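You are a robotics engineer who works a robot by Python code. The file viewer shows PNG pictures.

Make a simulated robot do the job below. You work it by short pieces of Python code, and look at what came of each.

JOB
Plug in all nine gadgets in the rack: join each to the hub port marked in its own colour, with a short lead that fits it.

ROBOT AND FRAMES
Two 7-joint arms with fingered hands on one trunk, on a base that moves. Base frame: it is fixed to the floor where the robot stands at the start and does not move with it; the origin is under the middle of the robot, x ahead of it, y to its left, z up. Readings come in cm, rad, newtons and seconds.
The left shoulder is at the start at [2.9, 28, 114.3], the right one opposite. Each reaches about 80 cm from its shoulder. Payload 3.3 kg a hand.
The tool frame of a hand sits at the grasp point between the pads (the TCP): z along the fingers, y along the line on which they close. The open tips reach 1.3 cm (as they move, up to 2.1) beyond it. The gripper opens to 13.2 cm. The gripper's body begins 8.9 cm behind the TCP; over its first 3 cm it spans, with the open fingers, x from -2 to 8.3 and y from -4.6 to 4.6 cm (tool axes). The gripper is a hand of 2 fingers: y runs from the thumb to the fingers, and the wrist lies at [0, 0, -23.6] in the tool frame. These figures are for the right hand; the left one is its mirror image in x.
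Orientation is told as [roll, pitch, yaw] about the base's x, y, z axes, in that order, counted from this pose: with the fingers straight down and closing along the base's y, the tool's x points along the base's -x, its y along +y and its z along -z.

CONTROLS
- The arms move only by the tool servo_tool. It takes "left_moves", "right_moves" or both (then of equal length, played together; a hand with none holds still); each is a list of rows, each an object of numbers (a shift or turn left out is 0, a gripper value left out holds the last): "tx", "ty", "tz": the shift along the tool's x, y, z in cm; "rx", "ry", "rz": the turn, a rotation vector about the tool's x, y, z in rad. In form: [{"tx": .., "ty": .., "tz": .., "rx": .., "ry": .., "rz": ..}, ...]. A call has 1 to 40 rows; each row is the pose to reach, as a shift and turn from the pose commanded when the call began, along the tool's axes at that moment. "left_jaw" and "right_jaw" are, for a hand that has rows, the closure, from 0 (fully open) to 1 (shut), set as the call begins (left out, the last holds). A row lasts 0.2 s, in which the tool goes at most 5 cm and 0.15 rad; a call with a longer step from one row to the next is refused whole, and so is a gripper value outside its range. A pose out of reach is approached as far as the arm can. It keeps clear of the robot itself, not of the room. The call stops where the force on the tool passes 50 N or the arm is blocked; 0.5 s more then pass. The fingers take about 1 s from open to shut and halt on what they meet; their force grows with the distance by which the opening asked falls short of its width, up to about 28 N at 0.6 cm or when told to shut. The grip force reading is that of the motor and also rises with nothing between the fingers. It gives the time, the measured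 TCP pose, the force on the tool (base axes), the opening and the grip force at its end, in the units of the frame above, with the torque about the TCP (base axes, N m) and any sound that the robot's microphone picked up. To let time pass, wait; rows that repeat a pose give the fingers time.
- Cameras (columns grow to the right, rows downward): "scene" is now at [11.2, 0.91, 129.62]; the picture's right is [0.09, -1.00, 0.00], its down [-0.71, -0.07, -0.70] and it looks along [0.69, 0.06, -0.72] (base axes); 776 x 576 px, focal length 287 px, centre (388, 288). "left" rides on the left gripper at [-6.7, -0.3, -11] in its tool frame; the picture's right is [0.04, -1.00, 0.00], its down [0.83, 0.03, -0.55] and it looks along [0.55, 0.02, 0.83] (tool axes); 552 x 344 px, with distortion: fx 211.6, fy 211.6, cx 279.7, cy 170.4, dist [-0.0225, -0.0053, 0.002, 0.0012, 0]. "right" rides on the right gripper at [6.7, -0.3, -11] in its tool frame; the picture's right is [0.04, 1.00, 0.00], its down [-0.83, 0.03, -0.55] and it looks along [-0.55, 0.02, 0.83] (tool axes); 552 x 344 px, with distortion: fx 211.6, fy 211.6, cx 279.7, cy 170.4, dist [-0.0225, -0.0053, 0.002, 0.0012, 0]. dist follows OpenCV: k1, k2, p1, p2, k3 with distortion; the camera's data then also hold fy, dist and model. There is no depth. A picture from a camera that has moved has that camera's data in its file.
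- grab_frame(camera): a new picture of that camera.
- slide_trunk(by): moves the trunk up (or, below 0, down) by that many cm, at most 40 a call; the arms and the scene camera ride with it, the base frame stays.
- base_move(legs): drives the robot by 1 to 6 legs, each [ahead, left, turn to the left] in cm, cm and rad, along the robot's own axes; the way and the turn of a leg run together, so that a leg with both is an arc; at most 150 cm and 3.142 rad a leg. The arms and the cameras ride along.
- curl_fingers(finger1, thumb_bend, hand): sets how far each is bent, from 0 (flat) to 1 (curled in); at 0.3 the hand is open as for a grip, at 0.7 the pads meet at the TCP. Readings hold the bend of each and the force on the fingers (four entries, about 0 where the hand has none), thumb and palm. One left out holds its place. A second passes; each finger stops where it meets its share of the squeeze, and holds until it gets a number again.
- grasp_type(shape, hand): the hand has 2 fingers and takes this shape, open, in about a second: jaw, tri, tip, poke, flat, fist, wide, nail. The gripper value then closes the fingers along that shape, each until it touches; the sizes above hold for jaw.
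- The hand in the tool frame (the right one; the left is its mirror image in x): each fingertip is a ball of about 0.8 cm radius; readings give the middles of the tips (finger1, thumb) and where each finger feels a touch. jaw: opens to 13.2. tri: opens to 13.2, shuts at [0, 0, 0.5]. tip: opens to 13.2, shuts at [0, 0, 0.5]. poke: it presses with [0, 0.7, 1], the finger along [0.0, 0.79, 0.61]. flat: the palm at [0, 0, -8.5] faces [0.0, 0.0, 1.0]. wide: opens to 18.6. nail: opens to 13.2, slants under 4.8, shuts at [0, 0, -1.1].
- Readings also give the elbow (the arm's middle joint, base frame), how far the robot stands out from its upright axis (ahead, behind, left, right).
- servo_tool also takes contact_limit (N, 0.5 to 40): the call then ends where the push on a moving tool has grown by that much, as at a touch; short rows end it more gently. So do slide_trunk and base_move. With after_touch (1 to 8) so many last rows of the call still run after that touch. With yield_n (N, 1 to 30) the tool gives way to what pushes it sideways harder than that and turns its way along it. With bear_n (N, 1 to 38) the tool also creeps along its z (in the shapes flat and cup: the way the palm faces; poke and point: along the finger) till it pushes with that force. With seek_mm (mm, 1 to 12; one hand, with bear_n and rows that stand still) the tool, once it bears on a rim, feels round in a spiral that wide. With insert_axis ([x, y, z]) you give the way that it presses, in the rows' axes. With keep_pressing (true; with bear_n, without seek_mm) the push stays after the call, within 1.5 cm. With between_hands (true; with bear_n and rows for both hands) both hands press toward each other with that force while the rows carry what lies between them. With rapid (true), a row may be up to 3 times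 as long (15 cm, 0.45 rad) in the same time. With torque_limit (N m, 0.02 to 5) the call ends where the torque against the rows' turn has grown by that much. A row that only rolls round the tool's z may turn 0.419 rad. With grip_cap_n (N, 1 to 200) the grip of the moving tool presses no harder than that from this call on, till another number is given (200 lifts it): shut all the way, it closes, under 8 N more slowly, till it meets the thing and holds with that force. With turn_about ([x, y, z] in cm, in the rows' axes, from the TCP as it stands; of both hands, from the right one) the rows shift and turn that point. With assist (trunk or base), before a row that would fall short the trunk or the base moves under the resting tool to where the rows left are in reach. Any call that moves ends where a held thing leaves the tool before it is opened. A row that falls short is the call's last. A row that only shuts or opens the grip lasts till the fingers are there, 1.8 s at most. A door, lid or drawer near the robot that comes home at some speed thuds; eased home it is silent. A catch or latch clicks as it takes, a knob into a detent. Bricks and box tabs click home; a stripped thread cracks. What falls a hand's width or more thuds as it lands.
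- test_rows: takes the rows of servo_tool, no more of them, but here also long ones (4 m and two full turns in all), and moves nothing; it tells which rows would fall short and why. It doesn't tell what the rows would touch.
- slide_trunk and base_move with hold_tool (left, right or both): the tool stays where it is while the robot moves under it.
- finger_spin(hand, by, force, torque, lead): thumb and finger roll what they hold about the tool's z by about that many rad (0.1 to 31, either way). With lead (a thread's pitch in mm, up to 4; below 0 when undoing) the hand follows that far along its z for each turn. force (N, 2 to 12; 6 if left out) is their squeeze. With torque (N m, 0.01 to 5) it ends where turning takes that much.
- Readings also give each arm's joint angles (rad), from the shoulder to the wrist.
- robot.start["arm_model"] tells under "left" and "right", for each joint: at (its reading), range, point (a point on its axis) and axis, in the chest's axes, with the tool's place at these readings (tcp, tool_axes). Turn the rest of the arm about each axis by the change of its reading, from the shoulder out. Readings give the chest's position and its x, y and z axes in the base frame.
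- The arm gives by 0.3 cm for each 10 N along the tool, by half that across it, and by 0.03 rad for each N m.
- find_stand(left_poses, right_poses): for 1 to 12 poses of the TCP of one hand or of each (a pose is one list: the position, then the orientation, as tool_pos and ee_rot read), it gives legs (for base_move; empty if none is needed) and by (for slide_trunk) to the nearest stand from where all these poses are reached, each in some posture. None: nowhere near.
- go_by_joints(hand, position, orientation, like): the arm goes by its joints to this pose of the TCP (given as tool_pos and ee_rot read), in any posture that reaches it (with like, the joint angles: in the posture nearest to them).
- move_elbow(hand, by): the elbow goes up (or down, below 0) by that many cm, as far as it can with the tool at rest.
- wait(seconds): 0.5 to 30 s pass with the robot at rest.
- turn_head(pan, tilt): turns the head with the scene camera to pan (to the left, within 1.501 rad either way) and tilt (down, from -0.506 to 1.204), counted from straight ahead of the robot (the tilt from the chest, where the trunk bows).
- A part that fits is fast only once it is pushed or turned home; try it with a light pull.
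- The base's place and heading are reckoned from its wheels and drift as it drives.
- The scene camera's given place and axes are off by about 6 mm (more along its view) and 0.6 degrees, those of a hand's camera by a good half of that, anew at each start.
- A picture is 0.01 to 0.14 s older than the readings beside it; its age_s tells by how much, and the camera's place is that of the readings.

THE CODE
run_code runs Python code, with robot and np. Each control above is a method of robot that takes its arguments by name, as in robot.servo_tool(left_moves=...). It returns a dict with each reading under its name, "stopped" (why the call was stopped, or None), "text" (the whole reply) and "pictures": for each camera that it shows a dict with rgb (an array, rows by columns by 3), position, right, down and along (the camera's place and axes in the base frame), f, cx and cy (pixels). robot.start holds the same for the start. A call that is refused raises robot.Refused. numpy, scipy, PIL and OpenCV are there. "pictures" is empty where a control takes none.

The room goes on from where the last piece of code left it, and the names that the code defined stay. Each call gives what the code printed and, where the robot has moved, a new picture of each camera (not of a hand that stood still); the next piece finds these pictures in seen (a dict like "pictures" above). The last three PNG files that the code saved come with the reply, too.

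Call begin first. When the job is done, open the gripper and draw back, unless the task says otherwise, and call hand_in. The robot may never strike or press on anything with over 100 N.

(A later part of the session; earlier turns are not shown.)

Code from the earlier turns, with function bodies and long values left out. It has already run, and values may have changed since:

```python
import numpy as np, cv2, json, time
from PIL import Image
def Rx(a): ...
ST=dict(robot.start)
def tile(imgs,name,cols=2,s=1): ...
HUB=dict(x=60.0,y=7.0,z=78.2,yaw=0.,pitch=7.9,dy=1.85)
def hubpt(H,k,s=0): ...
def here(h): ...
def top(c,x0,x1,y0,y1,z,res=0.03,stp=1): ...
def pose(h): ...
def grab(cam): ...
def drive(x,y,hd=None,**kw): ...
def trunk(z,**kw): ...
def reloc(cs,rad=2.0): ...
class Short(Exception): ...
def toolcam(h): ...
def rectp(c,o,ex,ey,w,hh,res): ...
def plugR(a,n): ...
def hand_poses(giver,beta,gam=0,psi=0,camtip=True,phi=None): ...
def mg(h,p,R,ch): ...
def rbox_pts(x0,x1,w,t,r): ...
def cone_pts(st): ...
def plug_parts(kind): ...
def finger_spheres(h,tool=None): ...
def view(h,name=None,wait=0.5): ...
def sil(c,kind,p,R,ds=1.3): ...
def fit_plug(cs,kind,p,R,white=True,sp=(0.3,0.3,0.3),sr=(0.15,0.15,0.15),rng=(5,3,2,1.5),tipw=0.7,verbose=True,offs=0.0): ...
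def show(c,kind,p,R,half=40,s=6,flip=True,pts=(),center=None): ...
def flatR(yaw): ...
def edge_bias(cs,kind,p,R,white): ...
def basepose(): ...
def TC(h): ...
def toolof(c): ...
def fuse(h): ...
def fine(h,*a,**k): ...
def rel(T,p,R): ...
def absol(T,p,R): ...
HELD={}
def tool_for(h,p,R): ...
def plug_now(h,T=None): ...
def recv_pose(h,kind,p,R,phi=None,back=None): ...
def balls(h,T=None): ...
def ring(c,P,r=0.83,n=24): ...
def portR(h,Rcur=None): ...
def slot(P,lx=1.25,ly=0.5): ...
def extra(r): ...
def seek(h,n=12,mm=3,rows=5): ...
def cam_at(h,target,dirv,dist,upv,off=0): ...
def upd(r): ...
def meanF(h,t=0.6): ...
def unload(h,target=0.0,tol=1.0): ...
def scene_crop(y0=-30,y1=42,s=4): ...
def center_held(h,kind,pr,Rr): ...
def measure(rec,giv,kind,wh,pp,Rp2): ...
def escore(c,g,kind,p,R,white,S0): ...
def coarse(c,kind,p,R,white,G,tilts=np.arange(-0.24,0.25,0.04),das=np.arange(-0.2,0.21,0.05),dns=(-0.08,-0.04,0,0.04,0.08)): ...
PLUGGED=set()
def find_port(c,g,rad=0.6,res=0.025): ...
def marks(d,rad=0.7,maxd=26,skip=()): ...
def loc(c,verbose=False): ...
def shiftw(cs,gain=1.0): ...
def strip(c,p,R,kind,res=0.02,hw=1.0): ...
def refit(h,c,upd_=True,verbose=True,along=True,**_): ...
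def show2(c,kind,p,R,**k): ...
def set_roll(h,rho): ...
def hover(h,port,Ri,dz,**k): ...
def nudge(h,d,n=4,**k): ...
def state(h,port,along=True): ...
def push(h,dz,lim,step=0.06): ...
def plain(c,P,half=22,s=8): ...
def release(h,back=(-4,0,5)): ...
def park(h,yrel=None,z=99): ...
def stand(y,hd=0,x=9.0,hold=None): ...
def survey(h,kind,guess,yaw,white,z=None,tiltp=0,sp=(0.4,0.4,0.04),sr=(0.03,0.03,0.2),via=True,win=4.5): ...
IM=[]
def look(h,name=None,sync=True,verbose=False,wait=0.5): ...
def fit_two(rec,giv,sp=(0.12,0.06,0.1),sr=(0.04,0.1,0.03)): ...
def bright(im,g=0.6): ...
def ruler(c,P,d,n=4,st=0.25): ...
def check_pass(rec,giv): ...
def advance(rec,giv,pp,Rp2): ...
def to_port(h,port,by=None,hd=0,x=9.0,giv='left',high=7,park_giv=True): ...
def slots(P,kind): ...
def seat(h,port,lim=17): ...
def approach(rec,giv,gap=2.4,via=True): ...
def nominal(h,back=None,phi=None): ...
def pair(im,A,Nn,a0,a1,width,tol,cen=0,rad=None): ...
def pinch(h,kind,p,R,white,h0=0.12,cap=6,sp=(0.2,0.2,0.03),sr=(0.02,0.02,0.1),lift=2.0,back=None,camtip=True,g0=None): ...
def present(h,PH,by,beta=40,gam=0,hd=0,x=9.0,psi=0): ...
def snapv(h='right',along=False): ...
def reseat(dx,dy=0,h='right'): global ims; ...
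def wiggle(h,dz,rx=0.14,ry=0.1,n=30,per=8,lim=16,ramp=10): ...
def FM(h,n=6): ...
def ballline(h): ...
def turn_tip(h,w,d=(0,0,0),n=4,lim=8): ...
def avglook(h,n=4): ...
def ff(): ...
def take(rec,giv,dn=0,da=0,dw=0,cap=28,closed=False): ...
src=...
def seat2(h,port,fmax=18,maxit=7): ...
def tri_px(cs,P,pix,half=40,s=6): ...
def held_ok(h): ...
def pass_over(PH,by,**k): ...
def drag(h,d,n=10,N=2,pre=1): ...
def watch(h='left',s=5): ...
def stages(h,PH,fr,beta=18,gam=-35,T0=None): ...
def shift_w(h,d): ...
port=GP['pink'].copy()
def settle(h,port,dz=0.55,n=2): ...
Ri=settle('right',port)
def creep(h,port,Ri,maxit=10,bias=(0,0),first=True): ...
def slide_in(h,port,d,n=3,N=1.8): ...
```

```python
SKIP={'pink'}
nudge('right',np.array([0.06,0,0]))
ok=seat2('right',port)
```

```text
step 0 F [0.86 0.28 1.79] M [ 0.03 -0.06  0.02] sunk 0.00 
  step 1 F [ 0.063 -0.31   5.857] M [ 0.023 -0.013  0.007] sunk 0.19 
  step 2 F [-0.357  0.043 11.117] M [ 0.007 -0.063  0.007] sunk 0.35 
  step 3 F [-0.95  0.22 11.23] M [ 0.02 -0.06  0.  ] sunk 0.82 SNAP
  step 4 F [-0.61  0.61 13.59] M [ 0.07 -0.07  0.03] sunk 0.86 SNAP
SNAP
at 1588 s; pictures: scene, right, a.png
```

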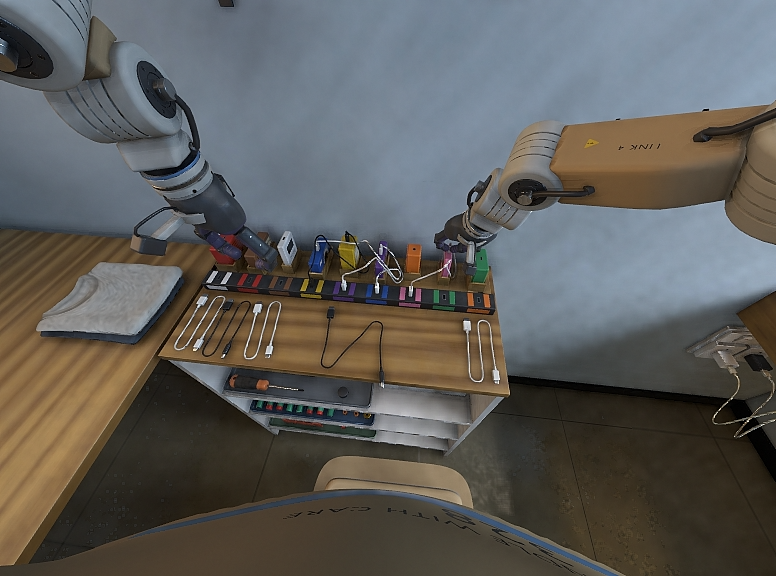

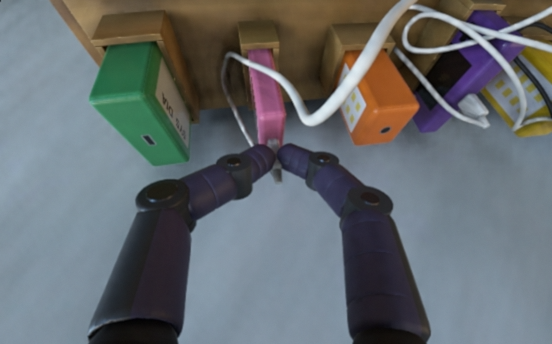

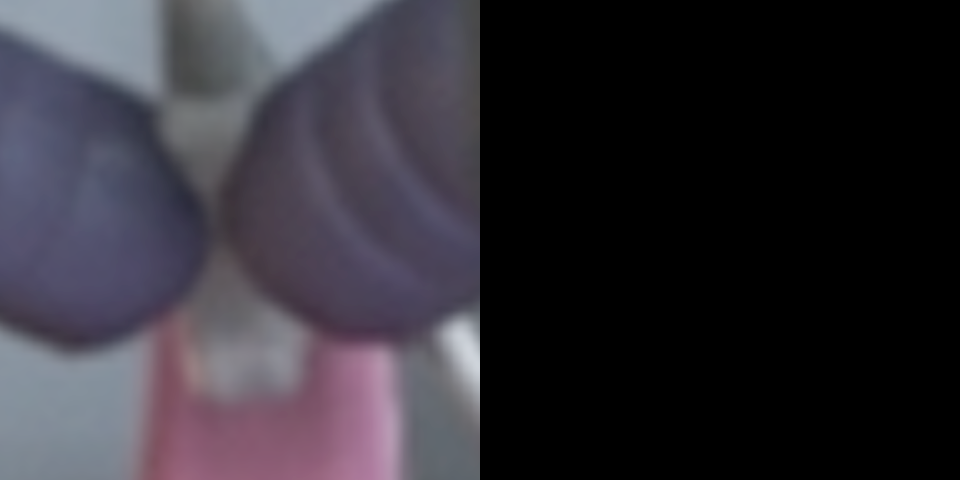

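```python
release('right',back=(-1.5,0,7)); PLUGGED.add('pink'); SKIP=set()
park('right'); stand(-31)
Image.fromarray(scene_crop(-30,20,5)).save('b.png')
pp,Rp=survey('left','A',(54.8,-21.8),0,True)
```

```text
right pos [ 63.38 -17.35  95.93] rot [ 0.198 -0.484 -0.11 ] F [-0.5, 0.2, 0.2] gap 2.2 grip 0.1 q [ 2.01  0.18 -2.01  1.52 -0.96 -0.04  1.44] | stop: None
base [  9.095 -31.312  -0.008] None
drift [0. 0. 0.] 0
left pos [ 54.43 -21.41  79.76] rot [ 0.001 -0.004 -0.001] F [-0.9, 0.0, 0.6] gap 2.13 grip 0.0 q [ 1.72 -0.07 -2.22  1.17 -0.99  0.35 -1.83] | stop: None
fit A p [ 54.723 -21.897  76.425] a [ 1.    -0.007  0.028] n [-0.028  0.003  1.   ] d [-0.077 -0.097  0.    -0.003 -0.028 -0.007] pts [83] rms 0.29 offs
at 1619 s; pictures: scene, right, left, b.png, a.png
```

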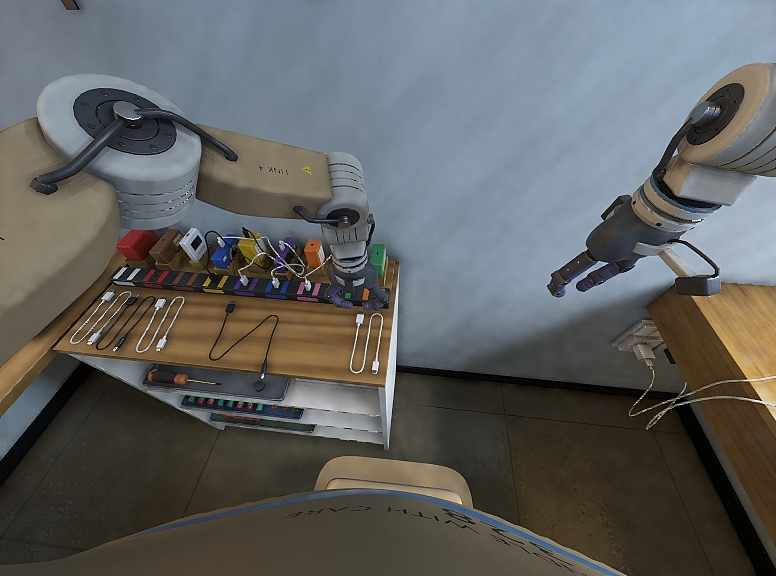

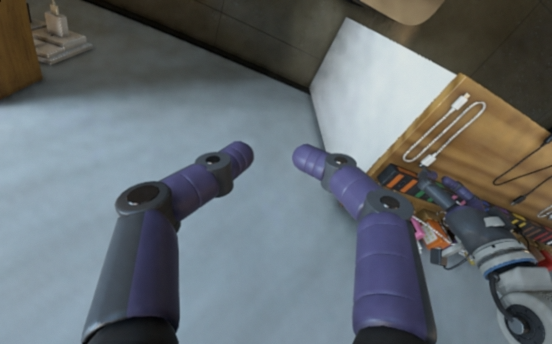

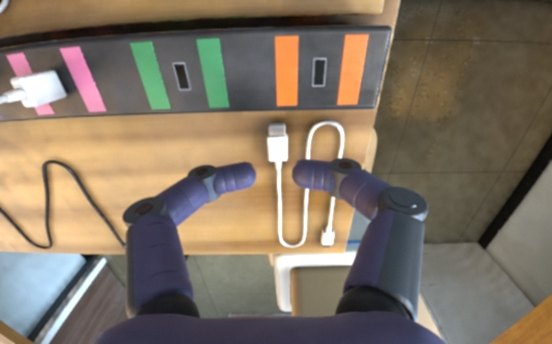

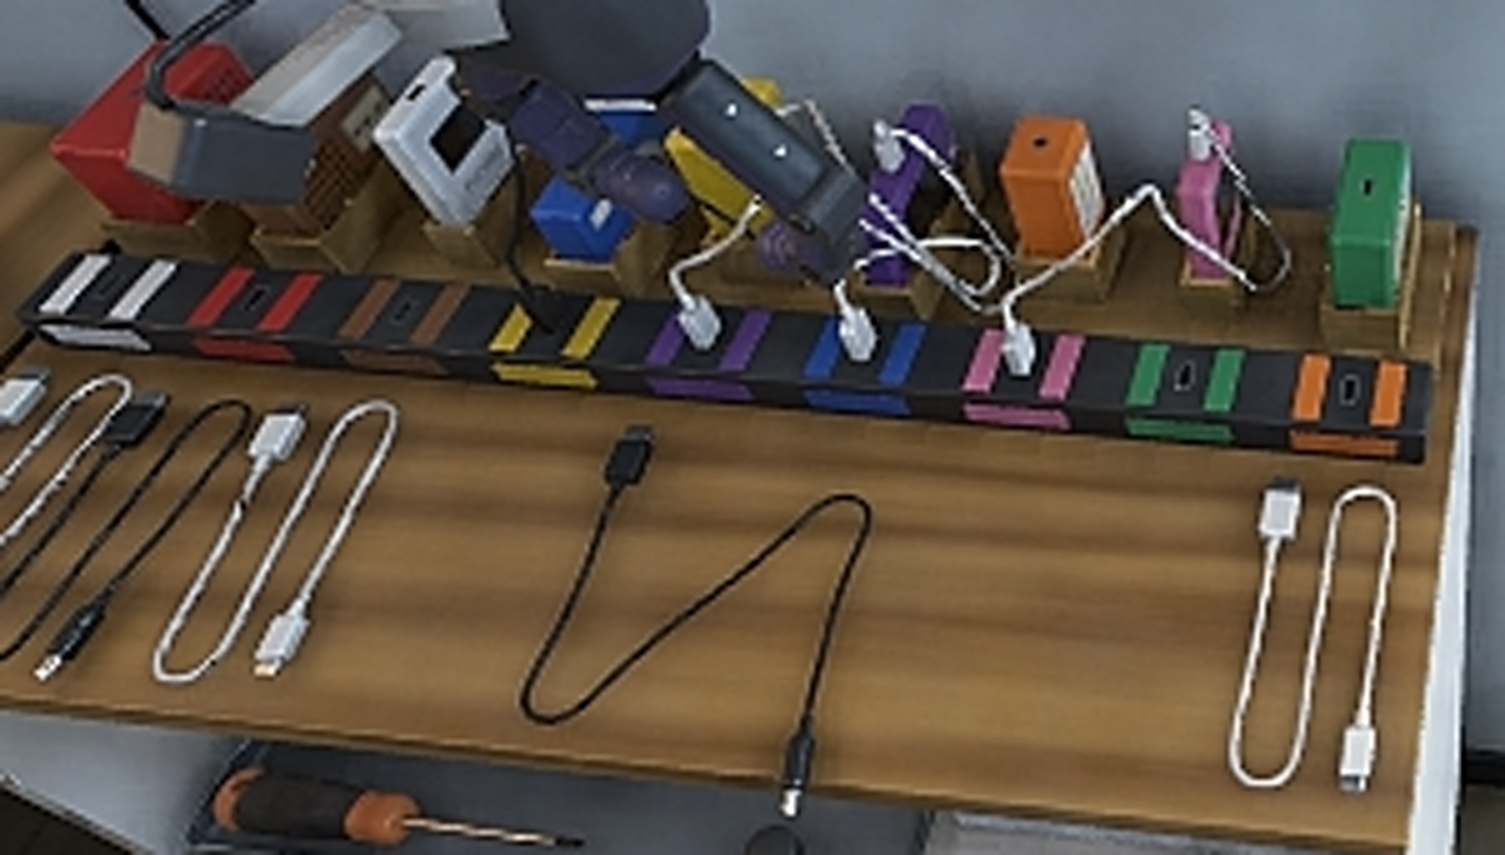

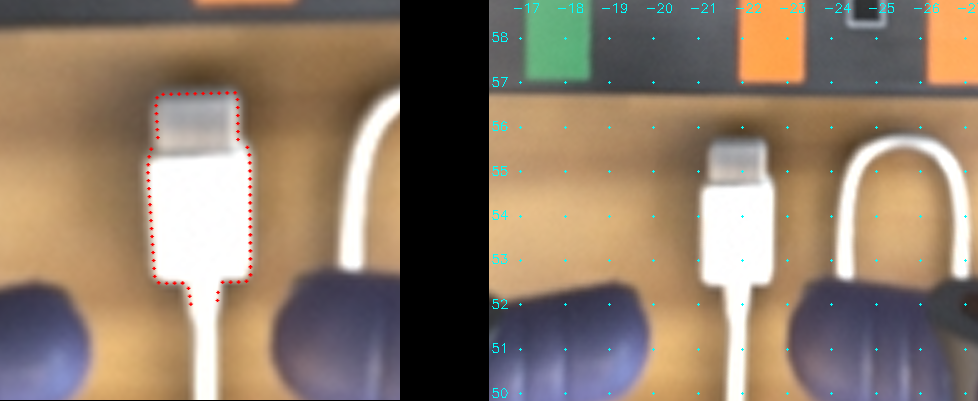

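```python
pinch('left','A',pp,Rp,True,h0=0.16)
try:
    pass_over((50,-10,89),-4)
except Short as e: print('Short',e)
```

```text
left pos [ 54.36 -21.85  75.66] rot [-0.004 -0.006 -0.018] F [0.5, 0.3, 1.3] gap 2.08 grip 0.2 q [ 1.62 -0.1  -2.24  1.05 -0.96  0.32 -1.9 ] | stop: stopped in row 7 (left hand): the force on the tool changed by as much as was asked; the commanded pose now lies on the row's line, as far along as the tool got
before closing [-0.455 -0.063 -0.726] tcp z 75.69
held [-0.361 -0.11  -0.712] [-0.997  0.013 -0.078] gap 1.23 [4.6, 0.1, 0.0, 0.0, 4.7, 0.0] [[-0.01, 0.73, -1.1], [0.06, -0.87, -1.06]]
base [ 9.417 -4.139 -0.017] None
left pos [ 50.31 -11.13  88.81] rot [-0.003  0.95   1.532] F [-0.9, -0.3, -0.3] gap 1.22 grip 6.4 q [ 1.34  0.35 -1.58  1.52 -0.6   0.19 -0.46] | stop: None
ball mid in plug frame [-1.212  0.01   0.117]
at 1644 s; pictures: scene, right, left, a.png
```

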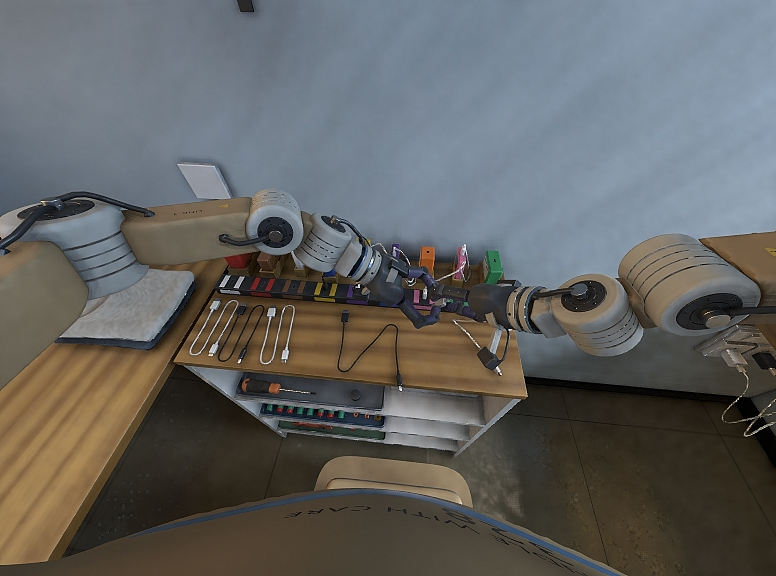

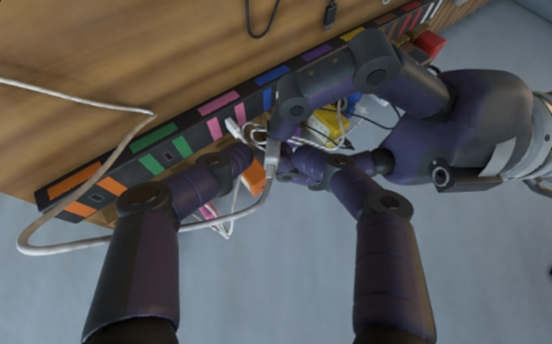

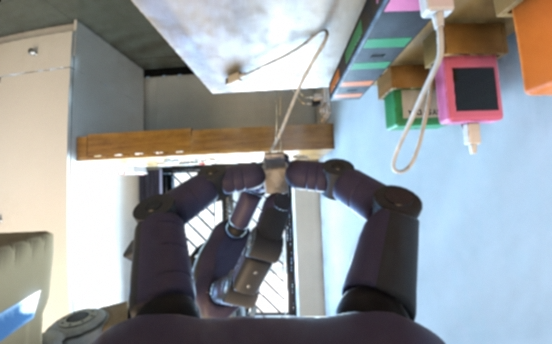

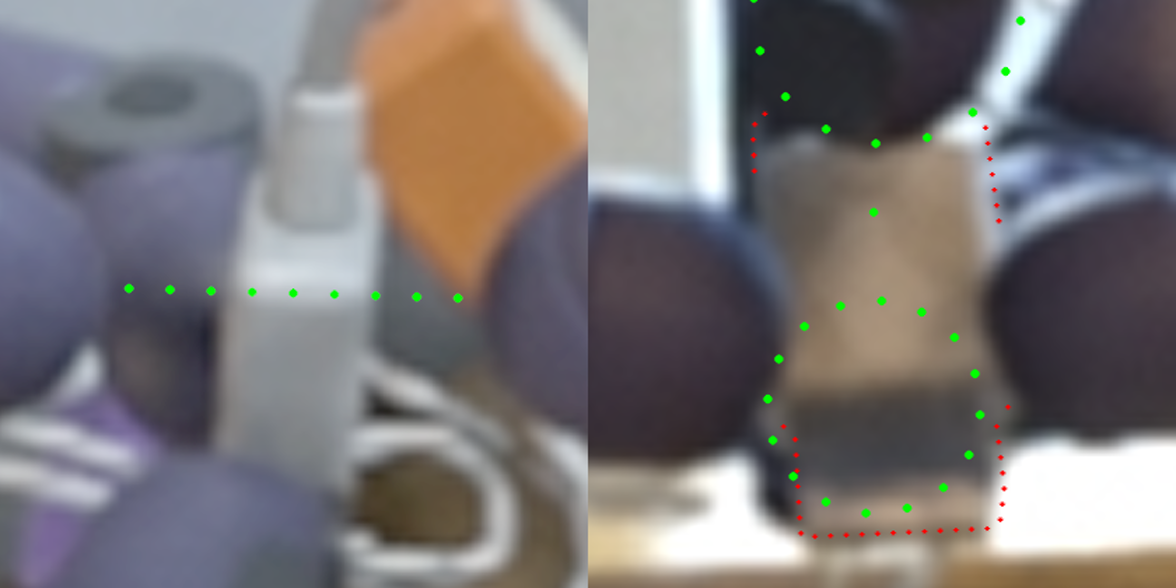

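```python
take('right','left',dn=-0.02,da=0.15); ff()
```

```text
closed [7.6, 0.1, 0.0, 0.0, 8.0, 0.1] [[-0.15, 0.6, 0.62], [-0.01, -0.31, 0.49]]
firm 0.38 [25.7, 0.0, 0.1, 0.0, 25.9, 0.0] [[0.01, 0.52, 0.39], [-0.06, -0.35, 0.42]]
lean change -0.060 shift seen [-0.134  0.184  0.017]
refit front 35 w0.85 relief 47 w0.52 a [ 0.07   0.617 -0.784] ball [-1.511 -0.    -0.171]
right 0.38 [25.8, 0.1, 0.1, 0.0, 25.9, 0.0] [[-0.03, 0.52, 0.38], [-0.03, -0.37, 0.38]] [[0.01, 0.99, 0.48], [-0.12, -0.79, 0.49]]
left 3.23 [0.0, 0.0, 0.0, 0.0, 0.1, 0.0] None [[0.06, 2.38, -1.2], [0.04, -2.43, -1.24]]
at 1654 s; pictures: scene, right, left, a.png
```

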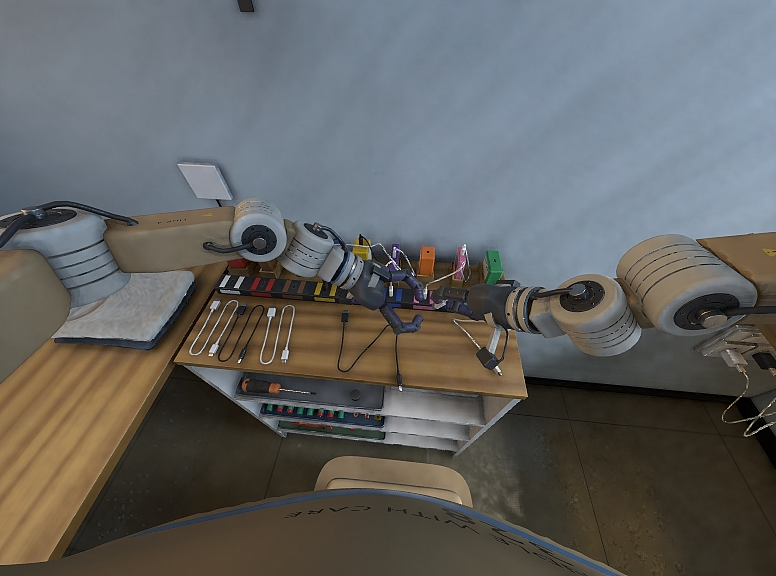

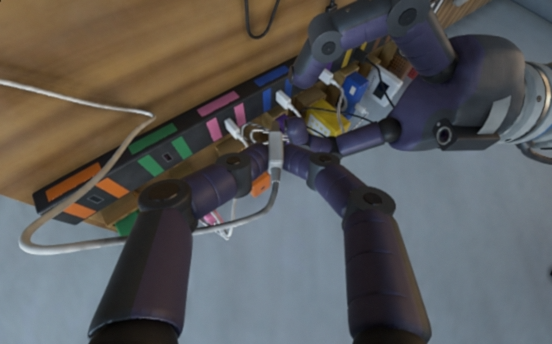

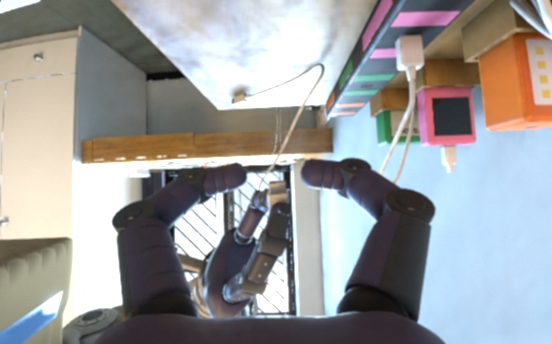

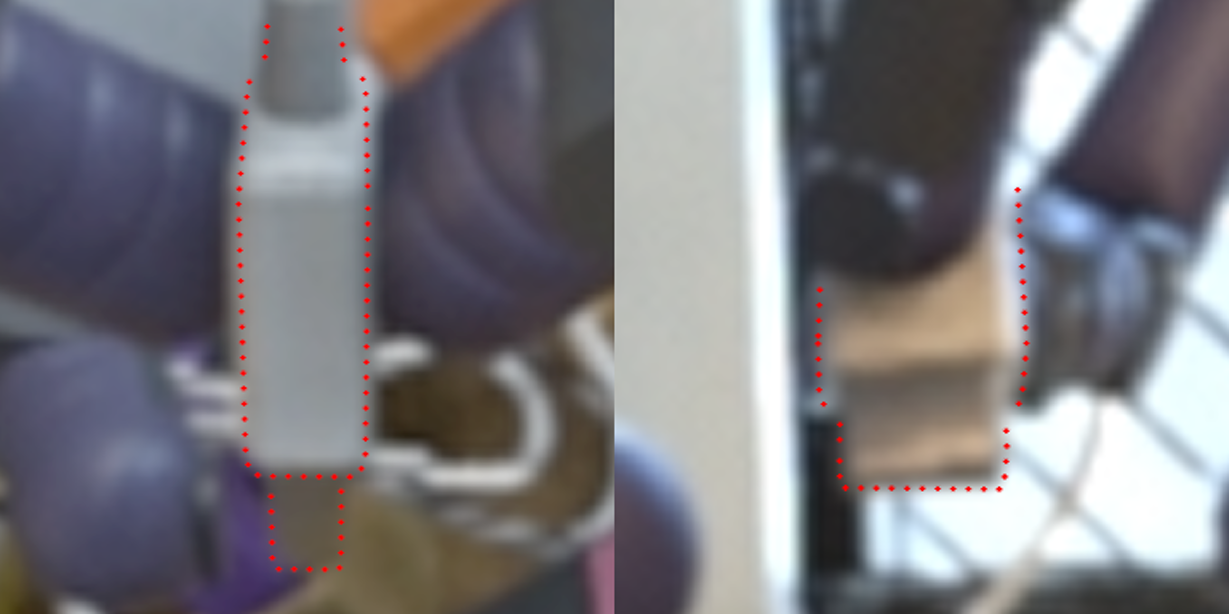

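```python
shift_w('right',-0.1)
port=hubpt(HUB,7)
Ri=to_port('right',port)
Ri=settle('right',port,n=1)
```

```text
refit front 101 w0.93 relief 22 w0.58 a [-0.002  0.015 -1.   ] ball [-1.453 -0.1   -0.141]
tip-port [-0.014 -0.064  0.957] nm 4
refit front 109 w0.91 relief 30 w0.50 a [-0.002  0.119 -0.993] ball [-1.489 -0.1   -0.014]
tip-port [0.026 0.16  0.523] nm 3
at 1672 s; pictures: scene, right, left, a.png
```

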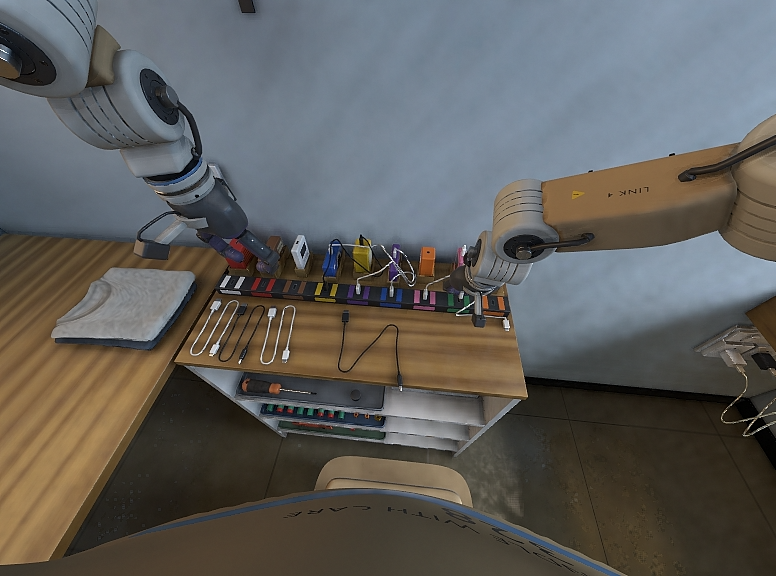

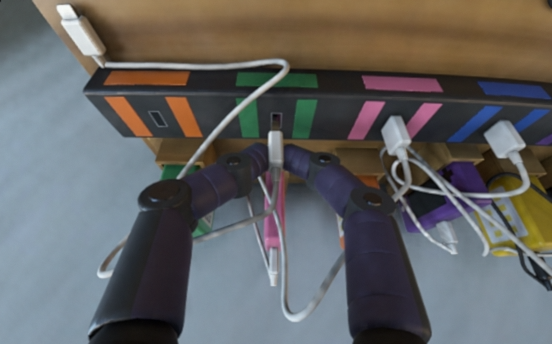

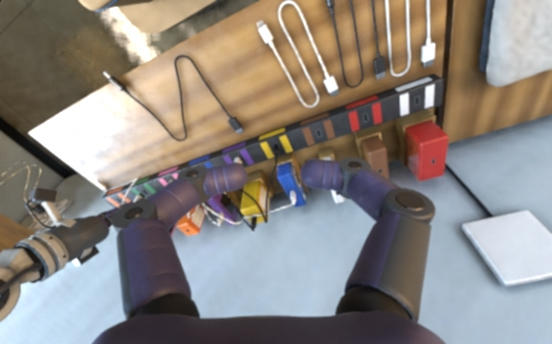

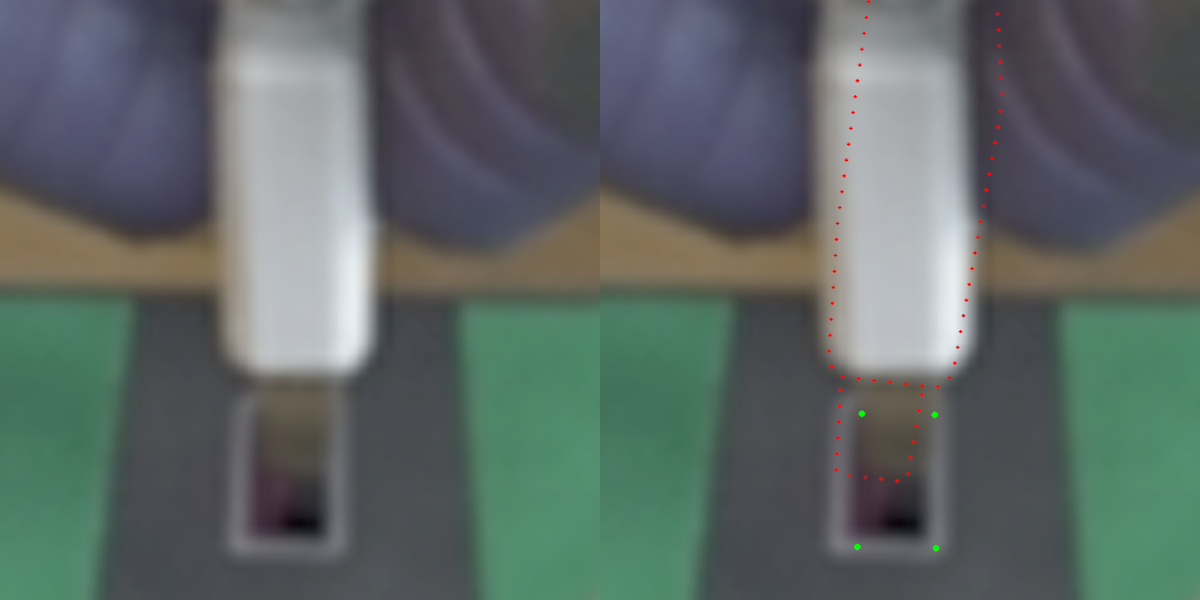

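```python
TILT={'free':True}
src2=src.replace("n0,sl=np.linalg.lstsq","if not TILT['free']: w=np.array([50,0,1,300.])\n        n0,sl=np.linalg.lstsq")
exec(src2)
def upright(h,ay=0.0):
    kind,_,_,wh=HELD[h]; T=here(h); p,R=plug_now(h,T); Q=Rx(-(R[1,0]-ay)); G=p-0.3*R[:,0]
    HELD[h]=(kind,*rel(T,G+Q@(p-G),Q@R),wh); print(plug_now(h)[1][:,0])
upright('right'); TILT['free']=False
c=look('right'); p3,R3=refit('right',c); Ri=portR('right')
creep('right',port,Ri)
```

```text
[-0.002  0.    -1.   ]
refit front 110 w0.91 relief 18 w0.58 a [-0.002  0.    -1.   ] ball [-1.459 -0.101 -0.146]
tip-port [0.025 0.015 0.534] tilt 0.000 F [-0.07, -0.1, 0.03] nm 3
tip-port [ 0.011 -0.024  0.356] tilt 0.001 F [0.28, -0.33, -0.22] nm 4
tip-port [-0.035  0.033  0.285] tilt -0.001 F [-0.39, -0.24, 0.03] nm 3
tip-port [ 0.039 -0.04   0.18 ] tilt 0.000 F [-0.08, -0.52, 0.17] nm 3
tip-port [ 0.14  -0.093  0.089] tilt 0.002 F [0.18, -0.05, -0.21] nm 4
tip-port [ 0.025 -0.012 -0.068] tilt 0.001 F [-0.22, 0.1, 0.1] nm 4
tip-port [ 0.087  0.05  -0.216] tilt 0.002 F [0.45, -0.06, 1.63] nm 4
at 1685 s; pictures: scene, right, a.png
```

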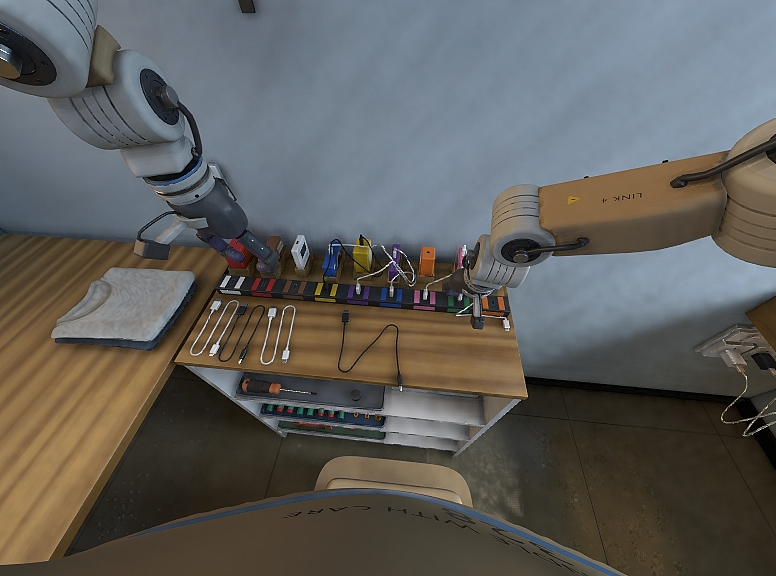

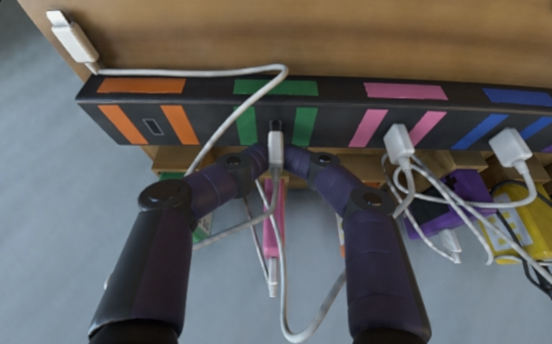

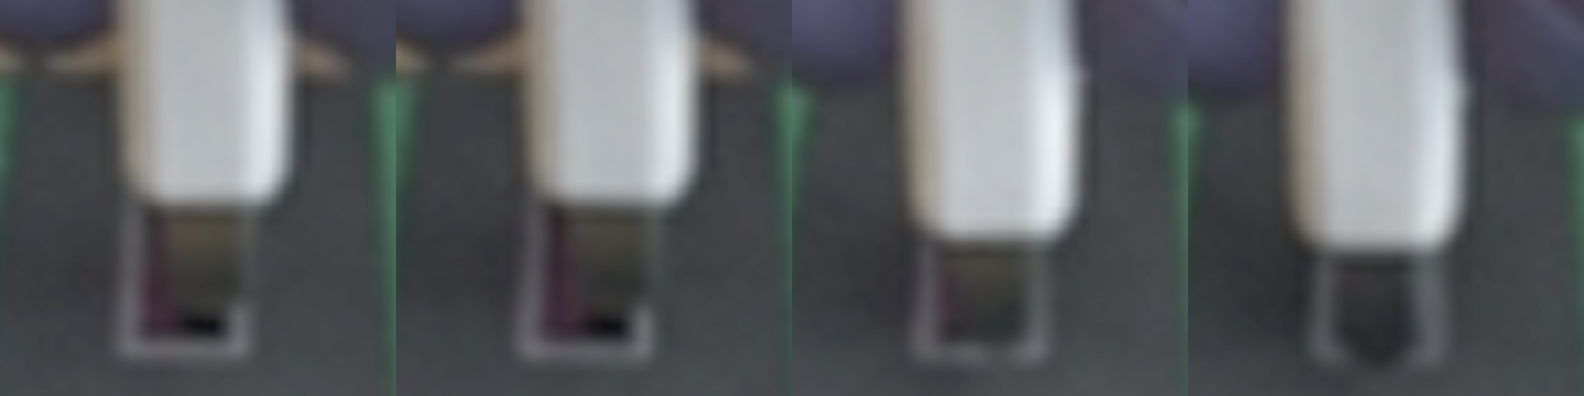

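```python
nudge('right',np.array([0.1,0,0.12])); state('right',port,along=False)
def slide_in(h,port,d,n=3,N=1.8,zin=-0.14):
    ims=[]
    for i in range(n):
        Fz=ST[h+'_mean force'][2]
        nudge(h,np.array([d[0],d[1],-np.clip((N-Fz)*0.055,-0.1,0.1)]),contact_limit=4)
        c,p3,R3,e=state(h,port,along=False); ims.append(bright(plain(c,port+[0,0,0.6],18,11),0.7))
        if e[2]<zin: break
    tile(ims,'a.png',4)
slide_in('right',port,(0.02,0),n=3,zin=-0.33)
```

```text
tip-port [ 0.116  0.042 -0.047] tilt -0.000 F [0.21, 0.13, 0.39] nm 3
tip-port [ 0.039  0.076 -0.121] tilt 0.001 F [-0.14, -0.21, -0.28] nm 3
tip-port [ 0.11   0.074 -0.172] tilt 0.002 F [0.61, 0.95, 0.24] nm 4
tip-port [ 0.153  0.112 -0.235] tilt 0.000 F [0.5, 1.03, 2.77] nm 3
at 1691 s; pictures: scene, a.png
```

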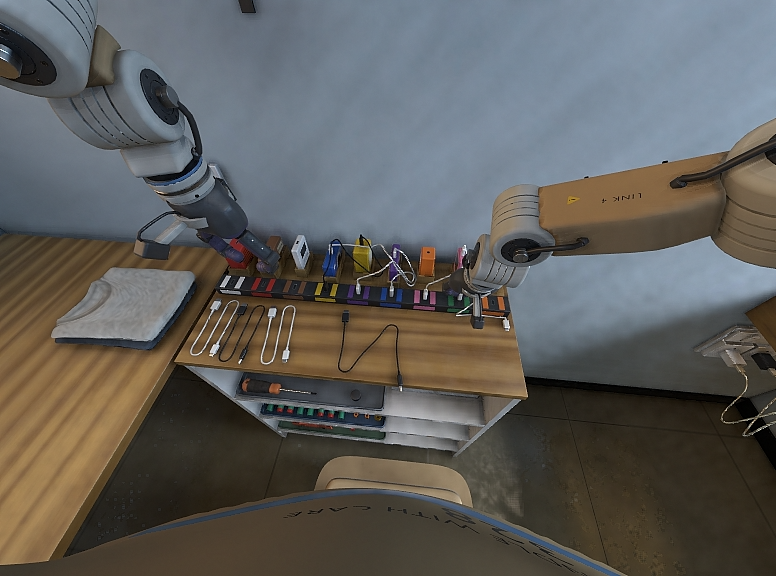

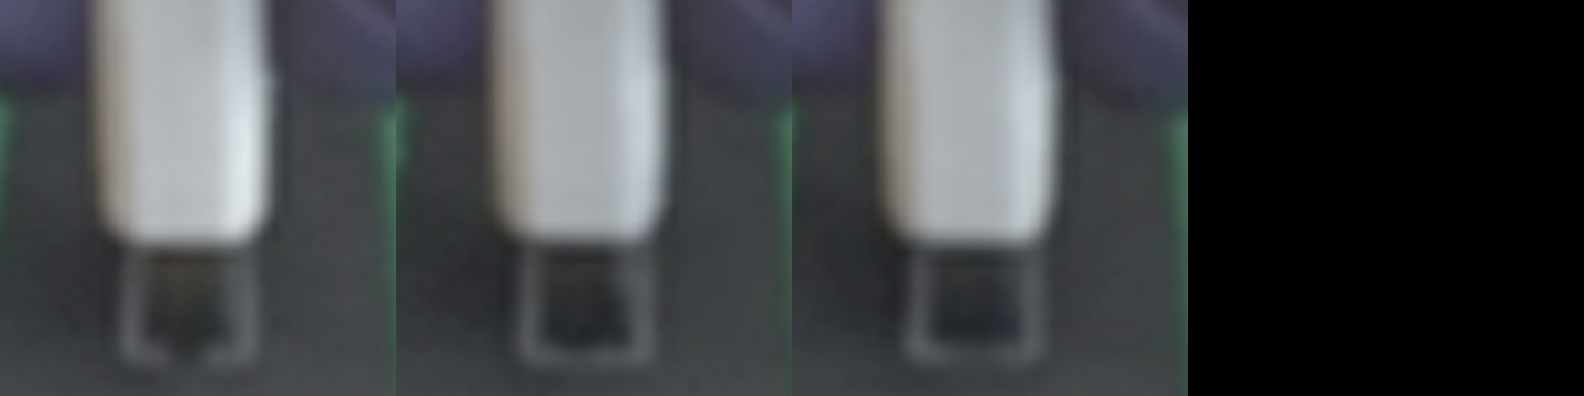

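```python
ok=seat2('right',port)
```

```text
step 0 F [0.43 0.69 2.41] M [ 0.04 -0.01 -0.01] sunk 0.01 
  step 1 F [0.46  0.857 6.973] M [0.047 0.017 0.013] sunk 0.19 
  step 2 F [ 1.233 -1.1   10.853] M [ 0.003 -0.01  -0.003] sunk 0.31 
  step 3 F [ 1.077  0.5   11.297] M [ 0.05  -0.003  0.03 ] sunk 0.67 
  step 4 F [-2.137 -0.88  16.633] M [ 0.037 -0.017 -0.017] sunk 0.88 
  step 5 F [-0.497  0.687 16.24 ] M [ 0.037 -0.04  -0.013] sunk 0.89 
  step 6 F [-0.773 -1.377 20.78 ] M [ 0.047 -0.02   0.013] sunk 0.93 
right pos [ 59.67 -16.99  80.17] rot [ 0.027 -0.471 -0.008] F [-1.0, 2.0, 4.0] gap 0.45 grip 27.9 q [ 1.74  0.11 -2.18  1.55 -0.88 -0.32  1.41] | stop: stopped in row 4 (right hand): the force on the tool changed by as much as was asked; the commanded pose now lies on the row's line, as far along as the tool got
NO SNAP
at 1712 s; pictures: scene, right, a.png
```

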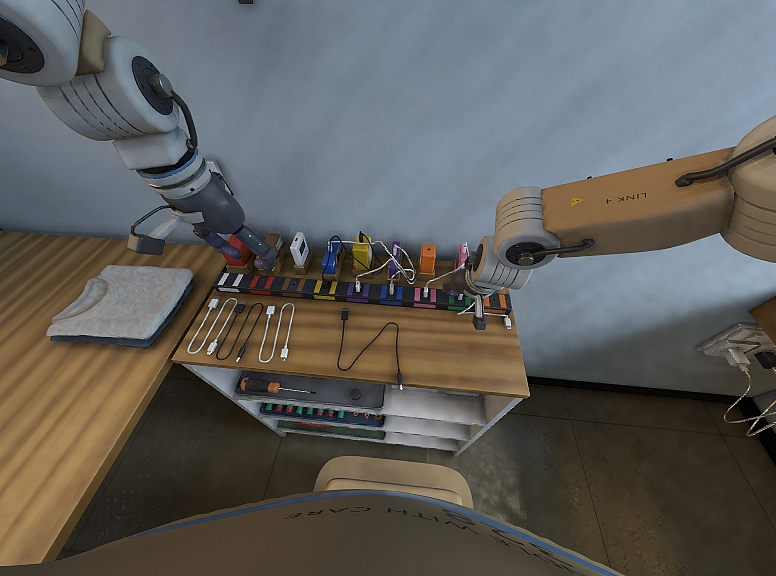

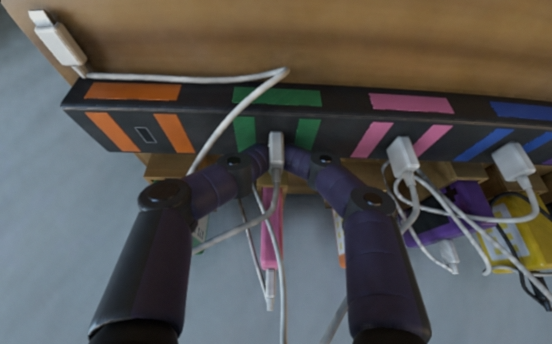

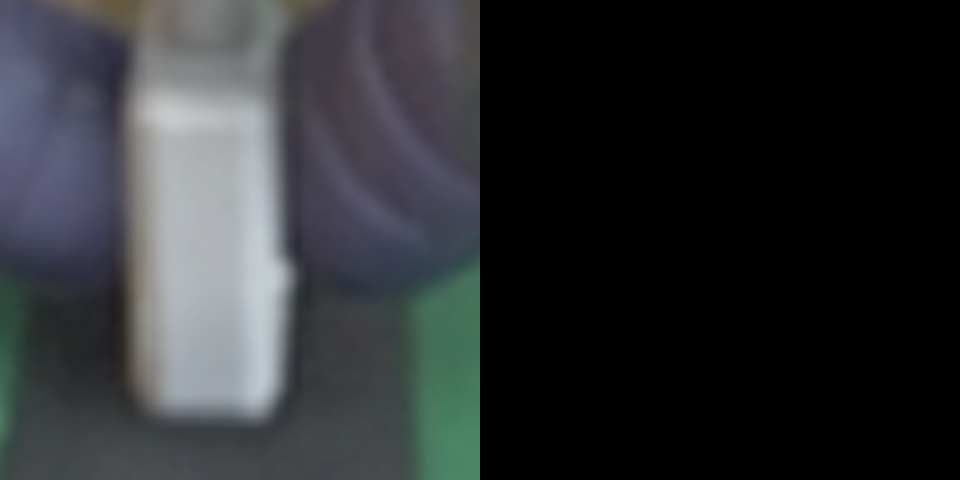

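```python
print(ST.get('heard'))
_upd0=upd; HEARD=[]
def upd(r,*a,**k):
    for l in r['text'].split('\n'):
        if l.startswith('heard'): HEARD.append(l); print('   >>',l)
    return _upd0(r,*a,**k)
unload('right',0.0,1.0); z0=pose('right')[0][2]
for i in range(2):
    nudge('right',np.array([0,0,0.1])); print(FM('right',1)[0],pose('right')[0][2]-z0)
c=look('right'); tile([bright(plain(c,port+[0,0,0.8],24,10),0.7)],'a.png',2)
```

```text
snap
[-1.8  -0.68  0.17] 0.14001535848811386
[-1.97  0.39 -3.13] 0.29005198476353655
at 1718 s; pictures: scene, a.png
```

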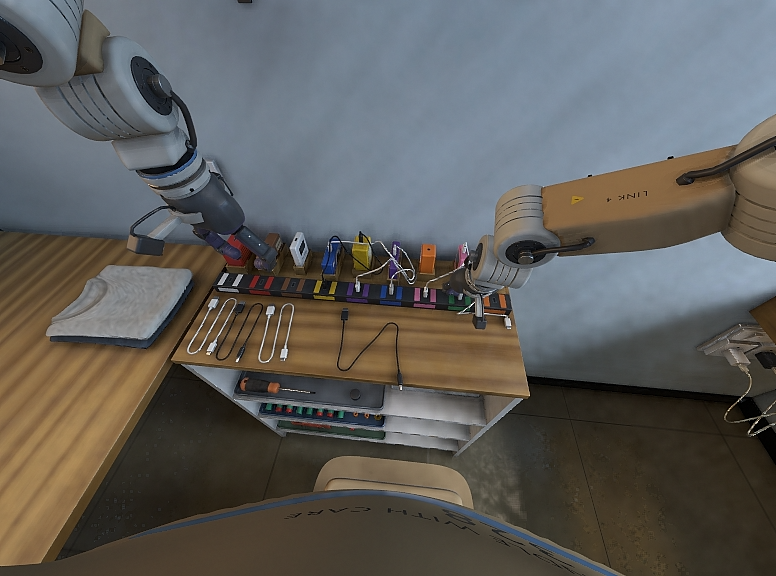

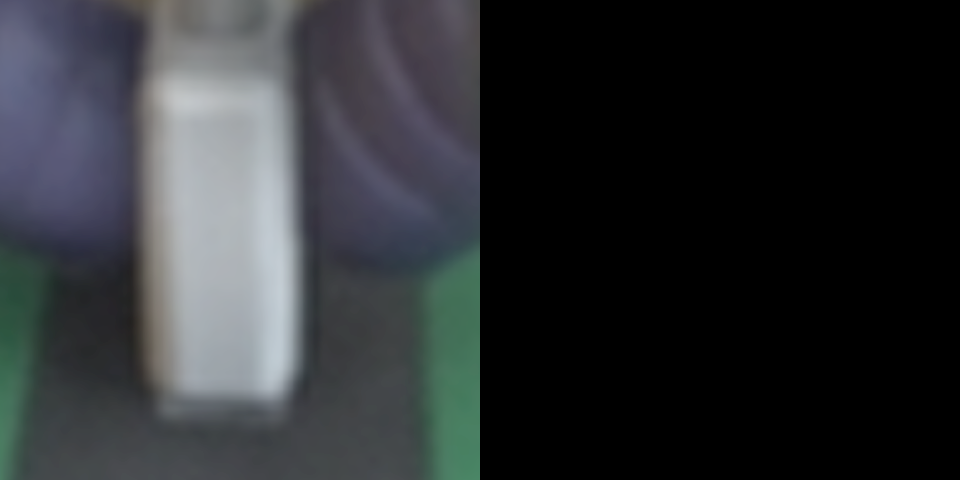

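```python
nudge('right',np.array([-0.08,0,-0.3])); print(FM('right',1)[0],pose('right')[0][2]-z0)
for i in range(2):
    F=ST['right_mean force']; nudge('right',np.array([F[0]*0.04,F[1]*0.04,-(17-F[2])/21]),n=10); print(FM('right',1)[0],pose('right')[0][2]-z0)
c=look('right'); i0=bright(plain(c,port+[0,0,0.8],24,10),0.7)
unload('right',1.0,1.0); c=look('right'); tile([i0,bright(plain(c,port+[0,0,0.8],24,10),0.7)],'a.png',2); print(HEARD)
```

```text
[ 0.4  -1.6  -0.29] 0.2600150333294664
[-0.95 -2.39 15.32] 0.08006675849225076
[-1.67 -0.62 17.29] 0.040089110848242626
[]
at 1730 s; pictures: scene, a.png
```

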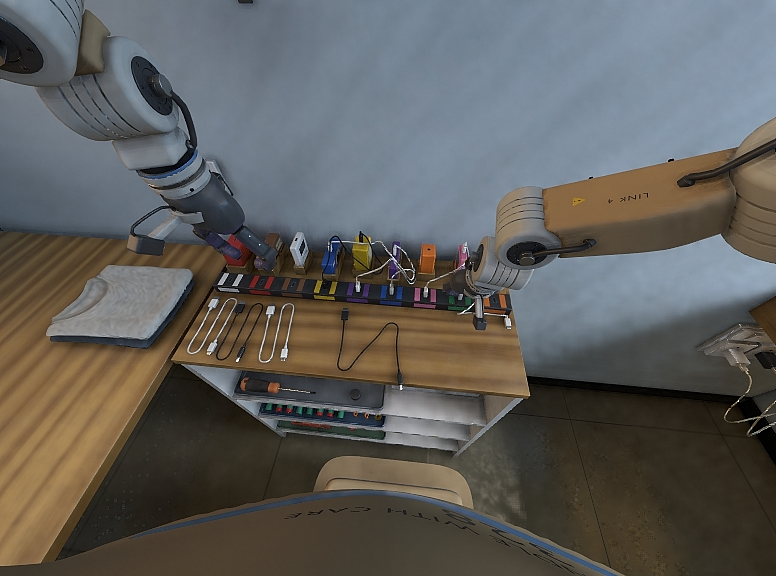

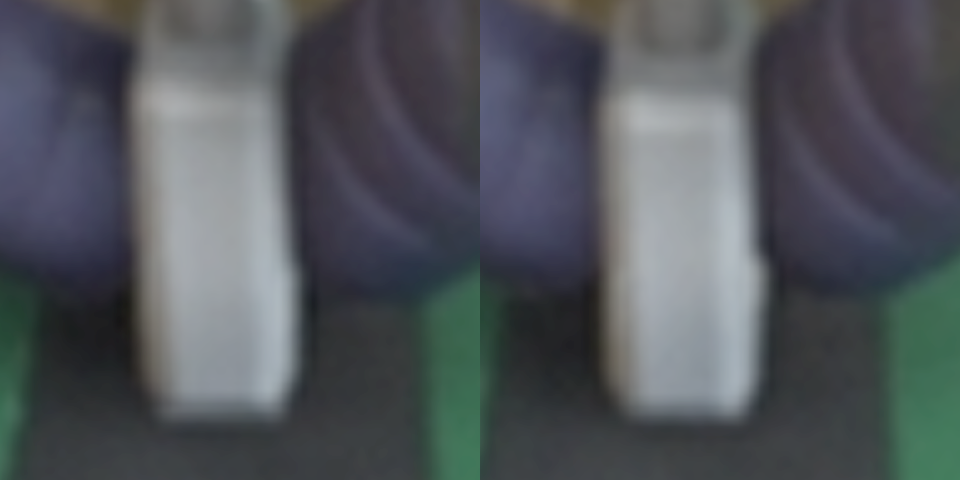

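```python
TILT['free']=True
release('right',back=(-1.5,0,8)); park('right'); 
Image.fromarray(scene_crop(-32,10,6)).save('b.png')
c=grab('scene'); tile([top(c,42,66,-34,-4,76.4,0.04)],'a.png',1)
```

```text
right pos [ 56.02 -17.19  90.03] rot [ 0.023 -0.469 -0.007] F [0.2, -0.3, -0.7] gap 2.21 grip 0.0 q [ 1.97  0.19 -2.03  1.84 -1.1  -0.23  1.61] | stop: None
at 1739 s; pictures: scene, right, b.png, a.png
```

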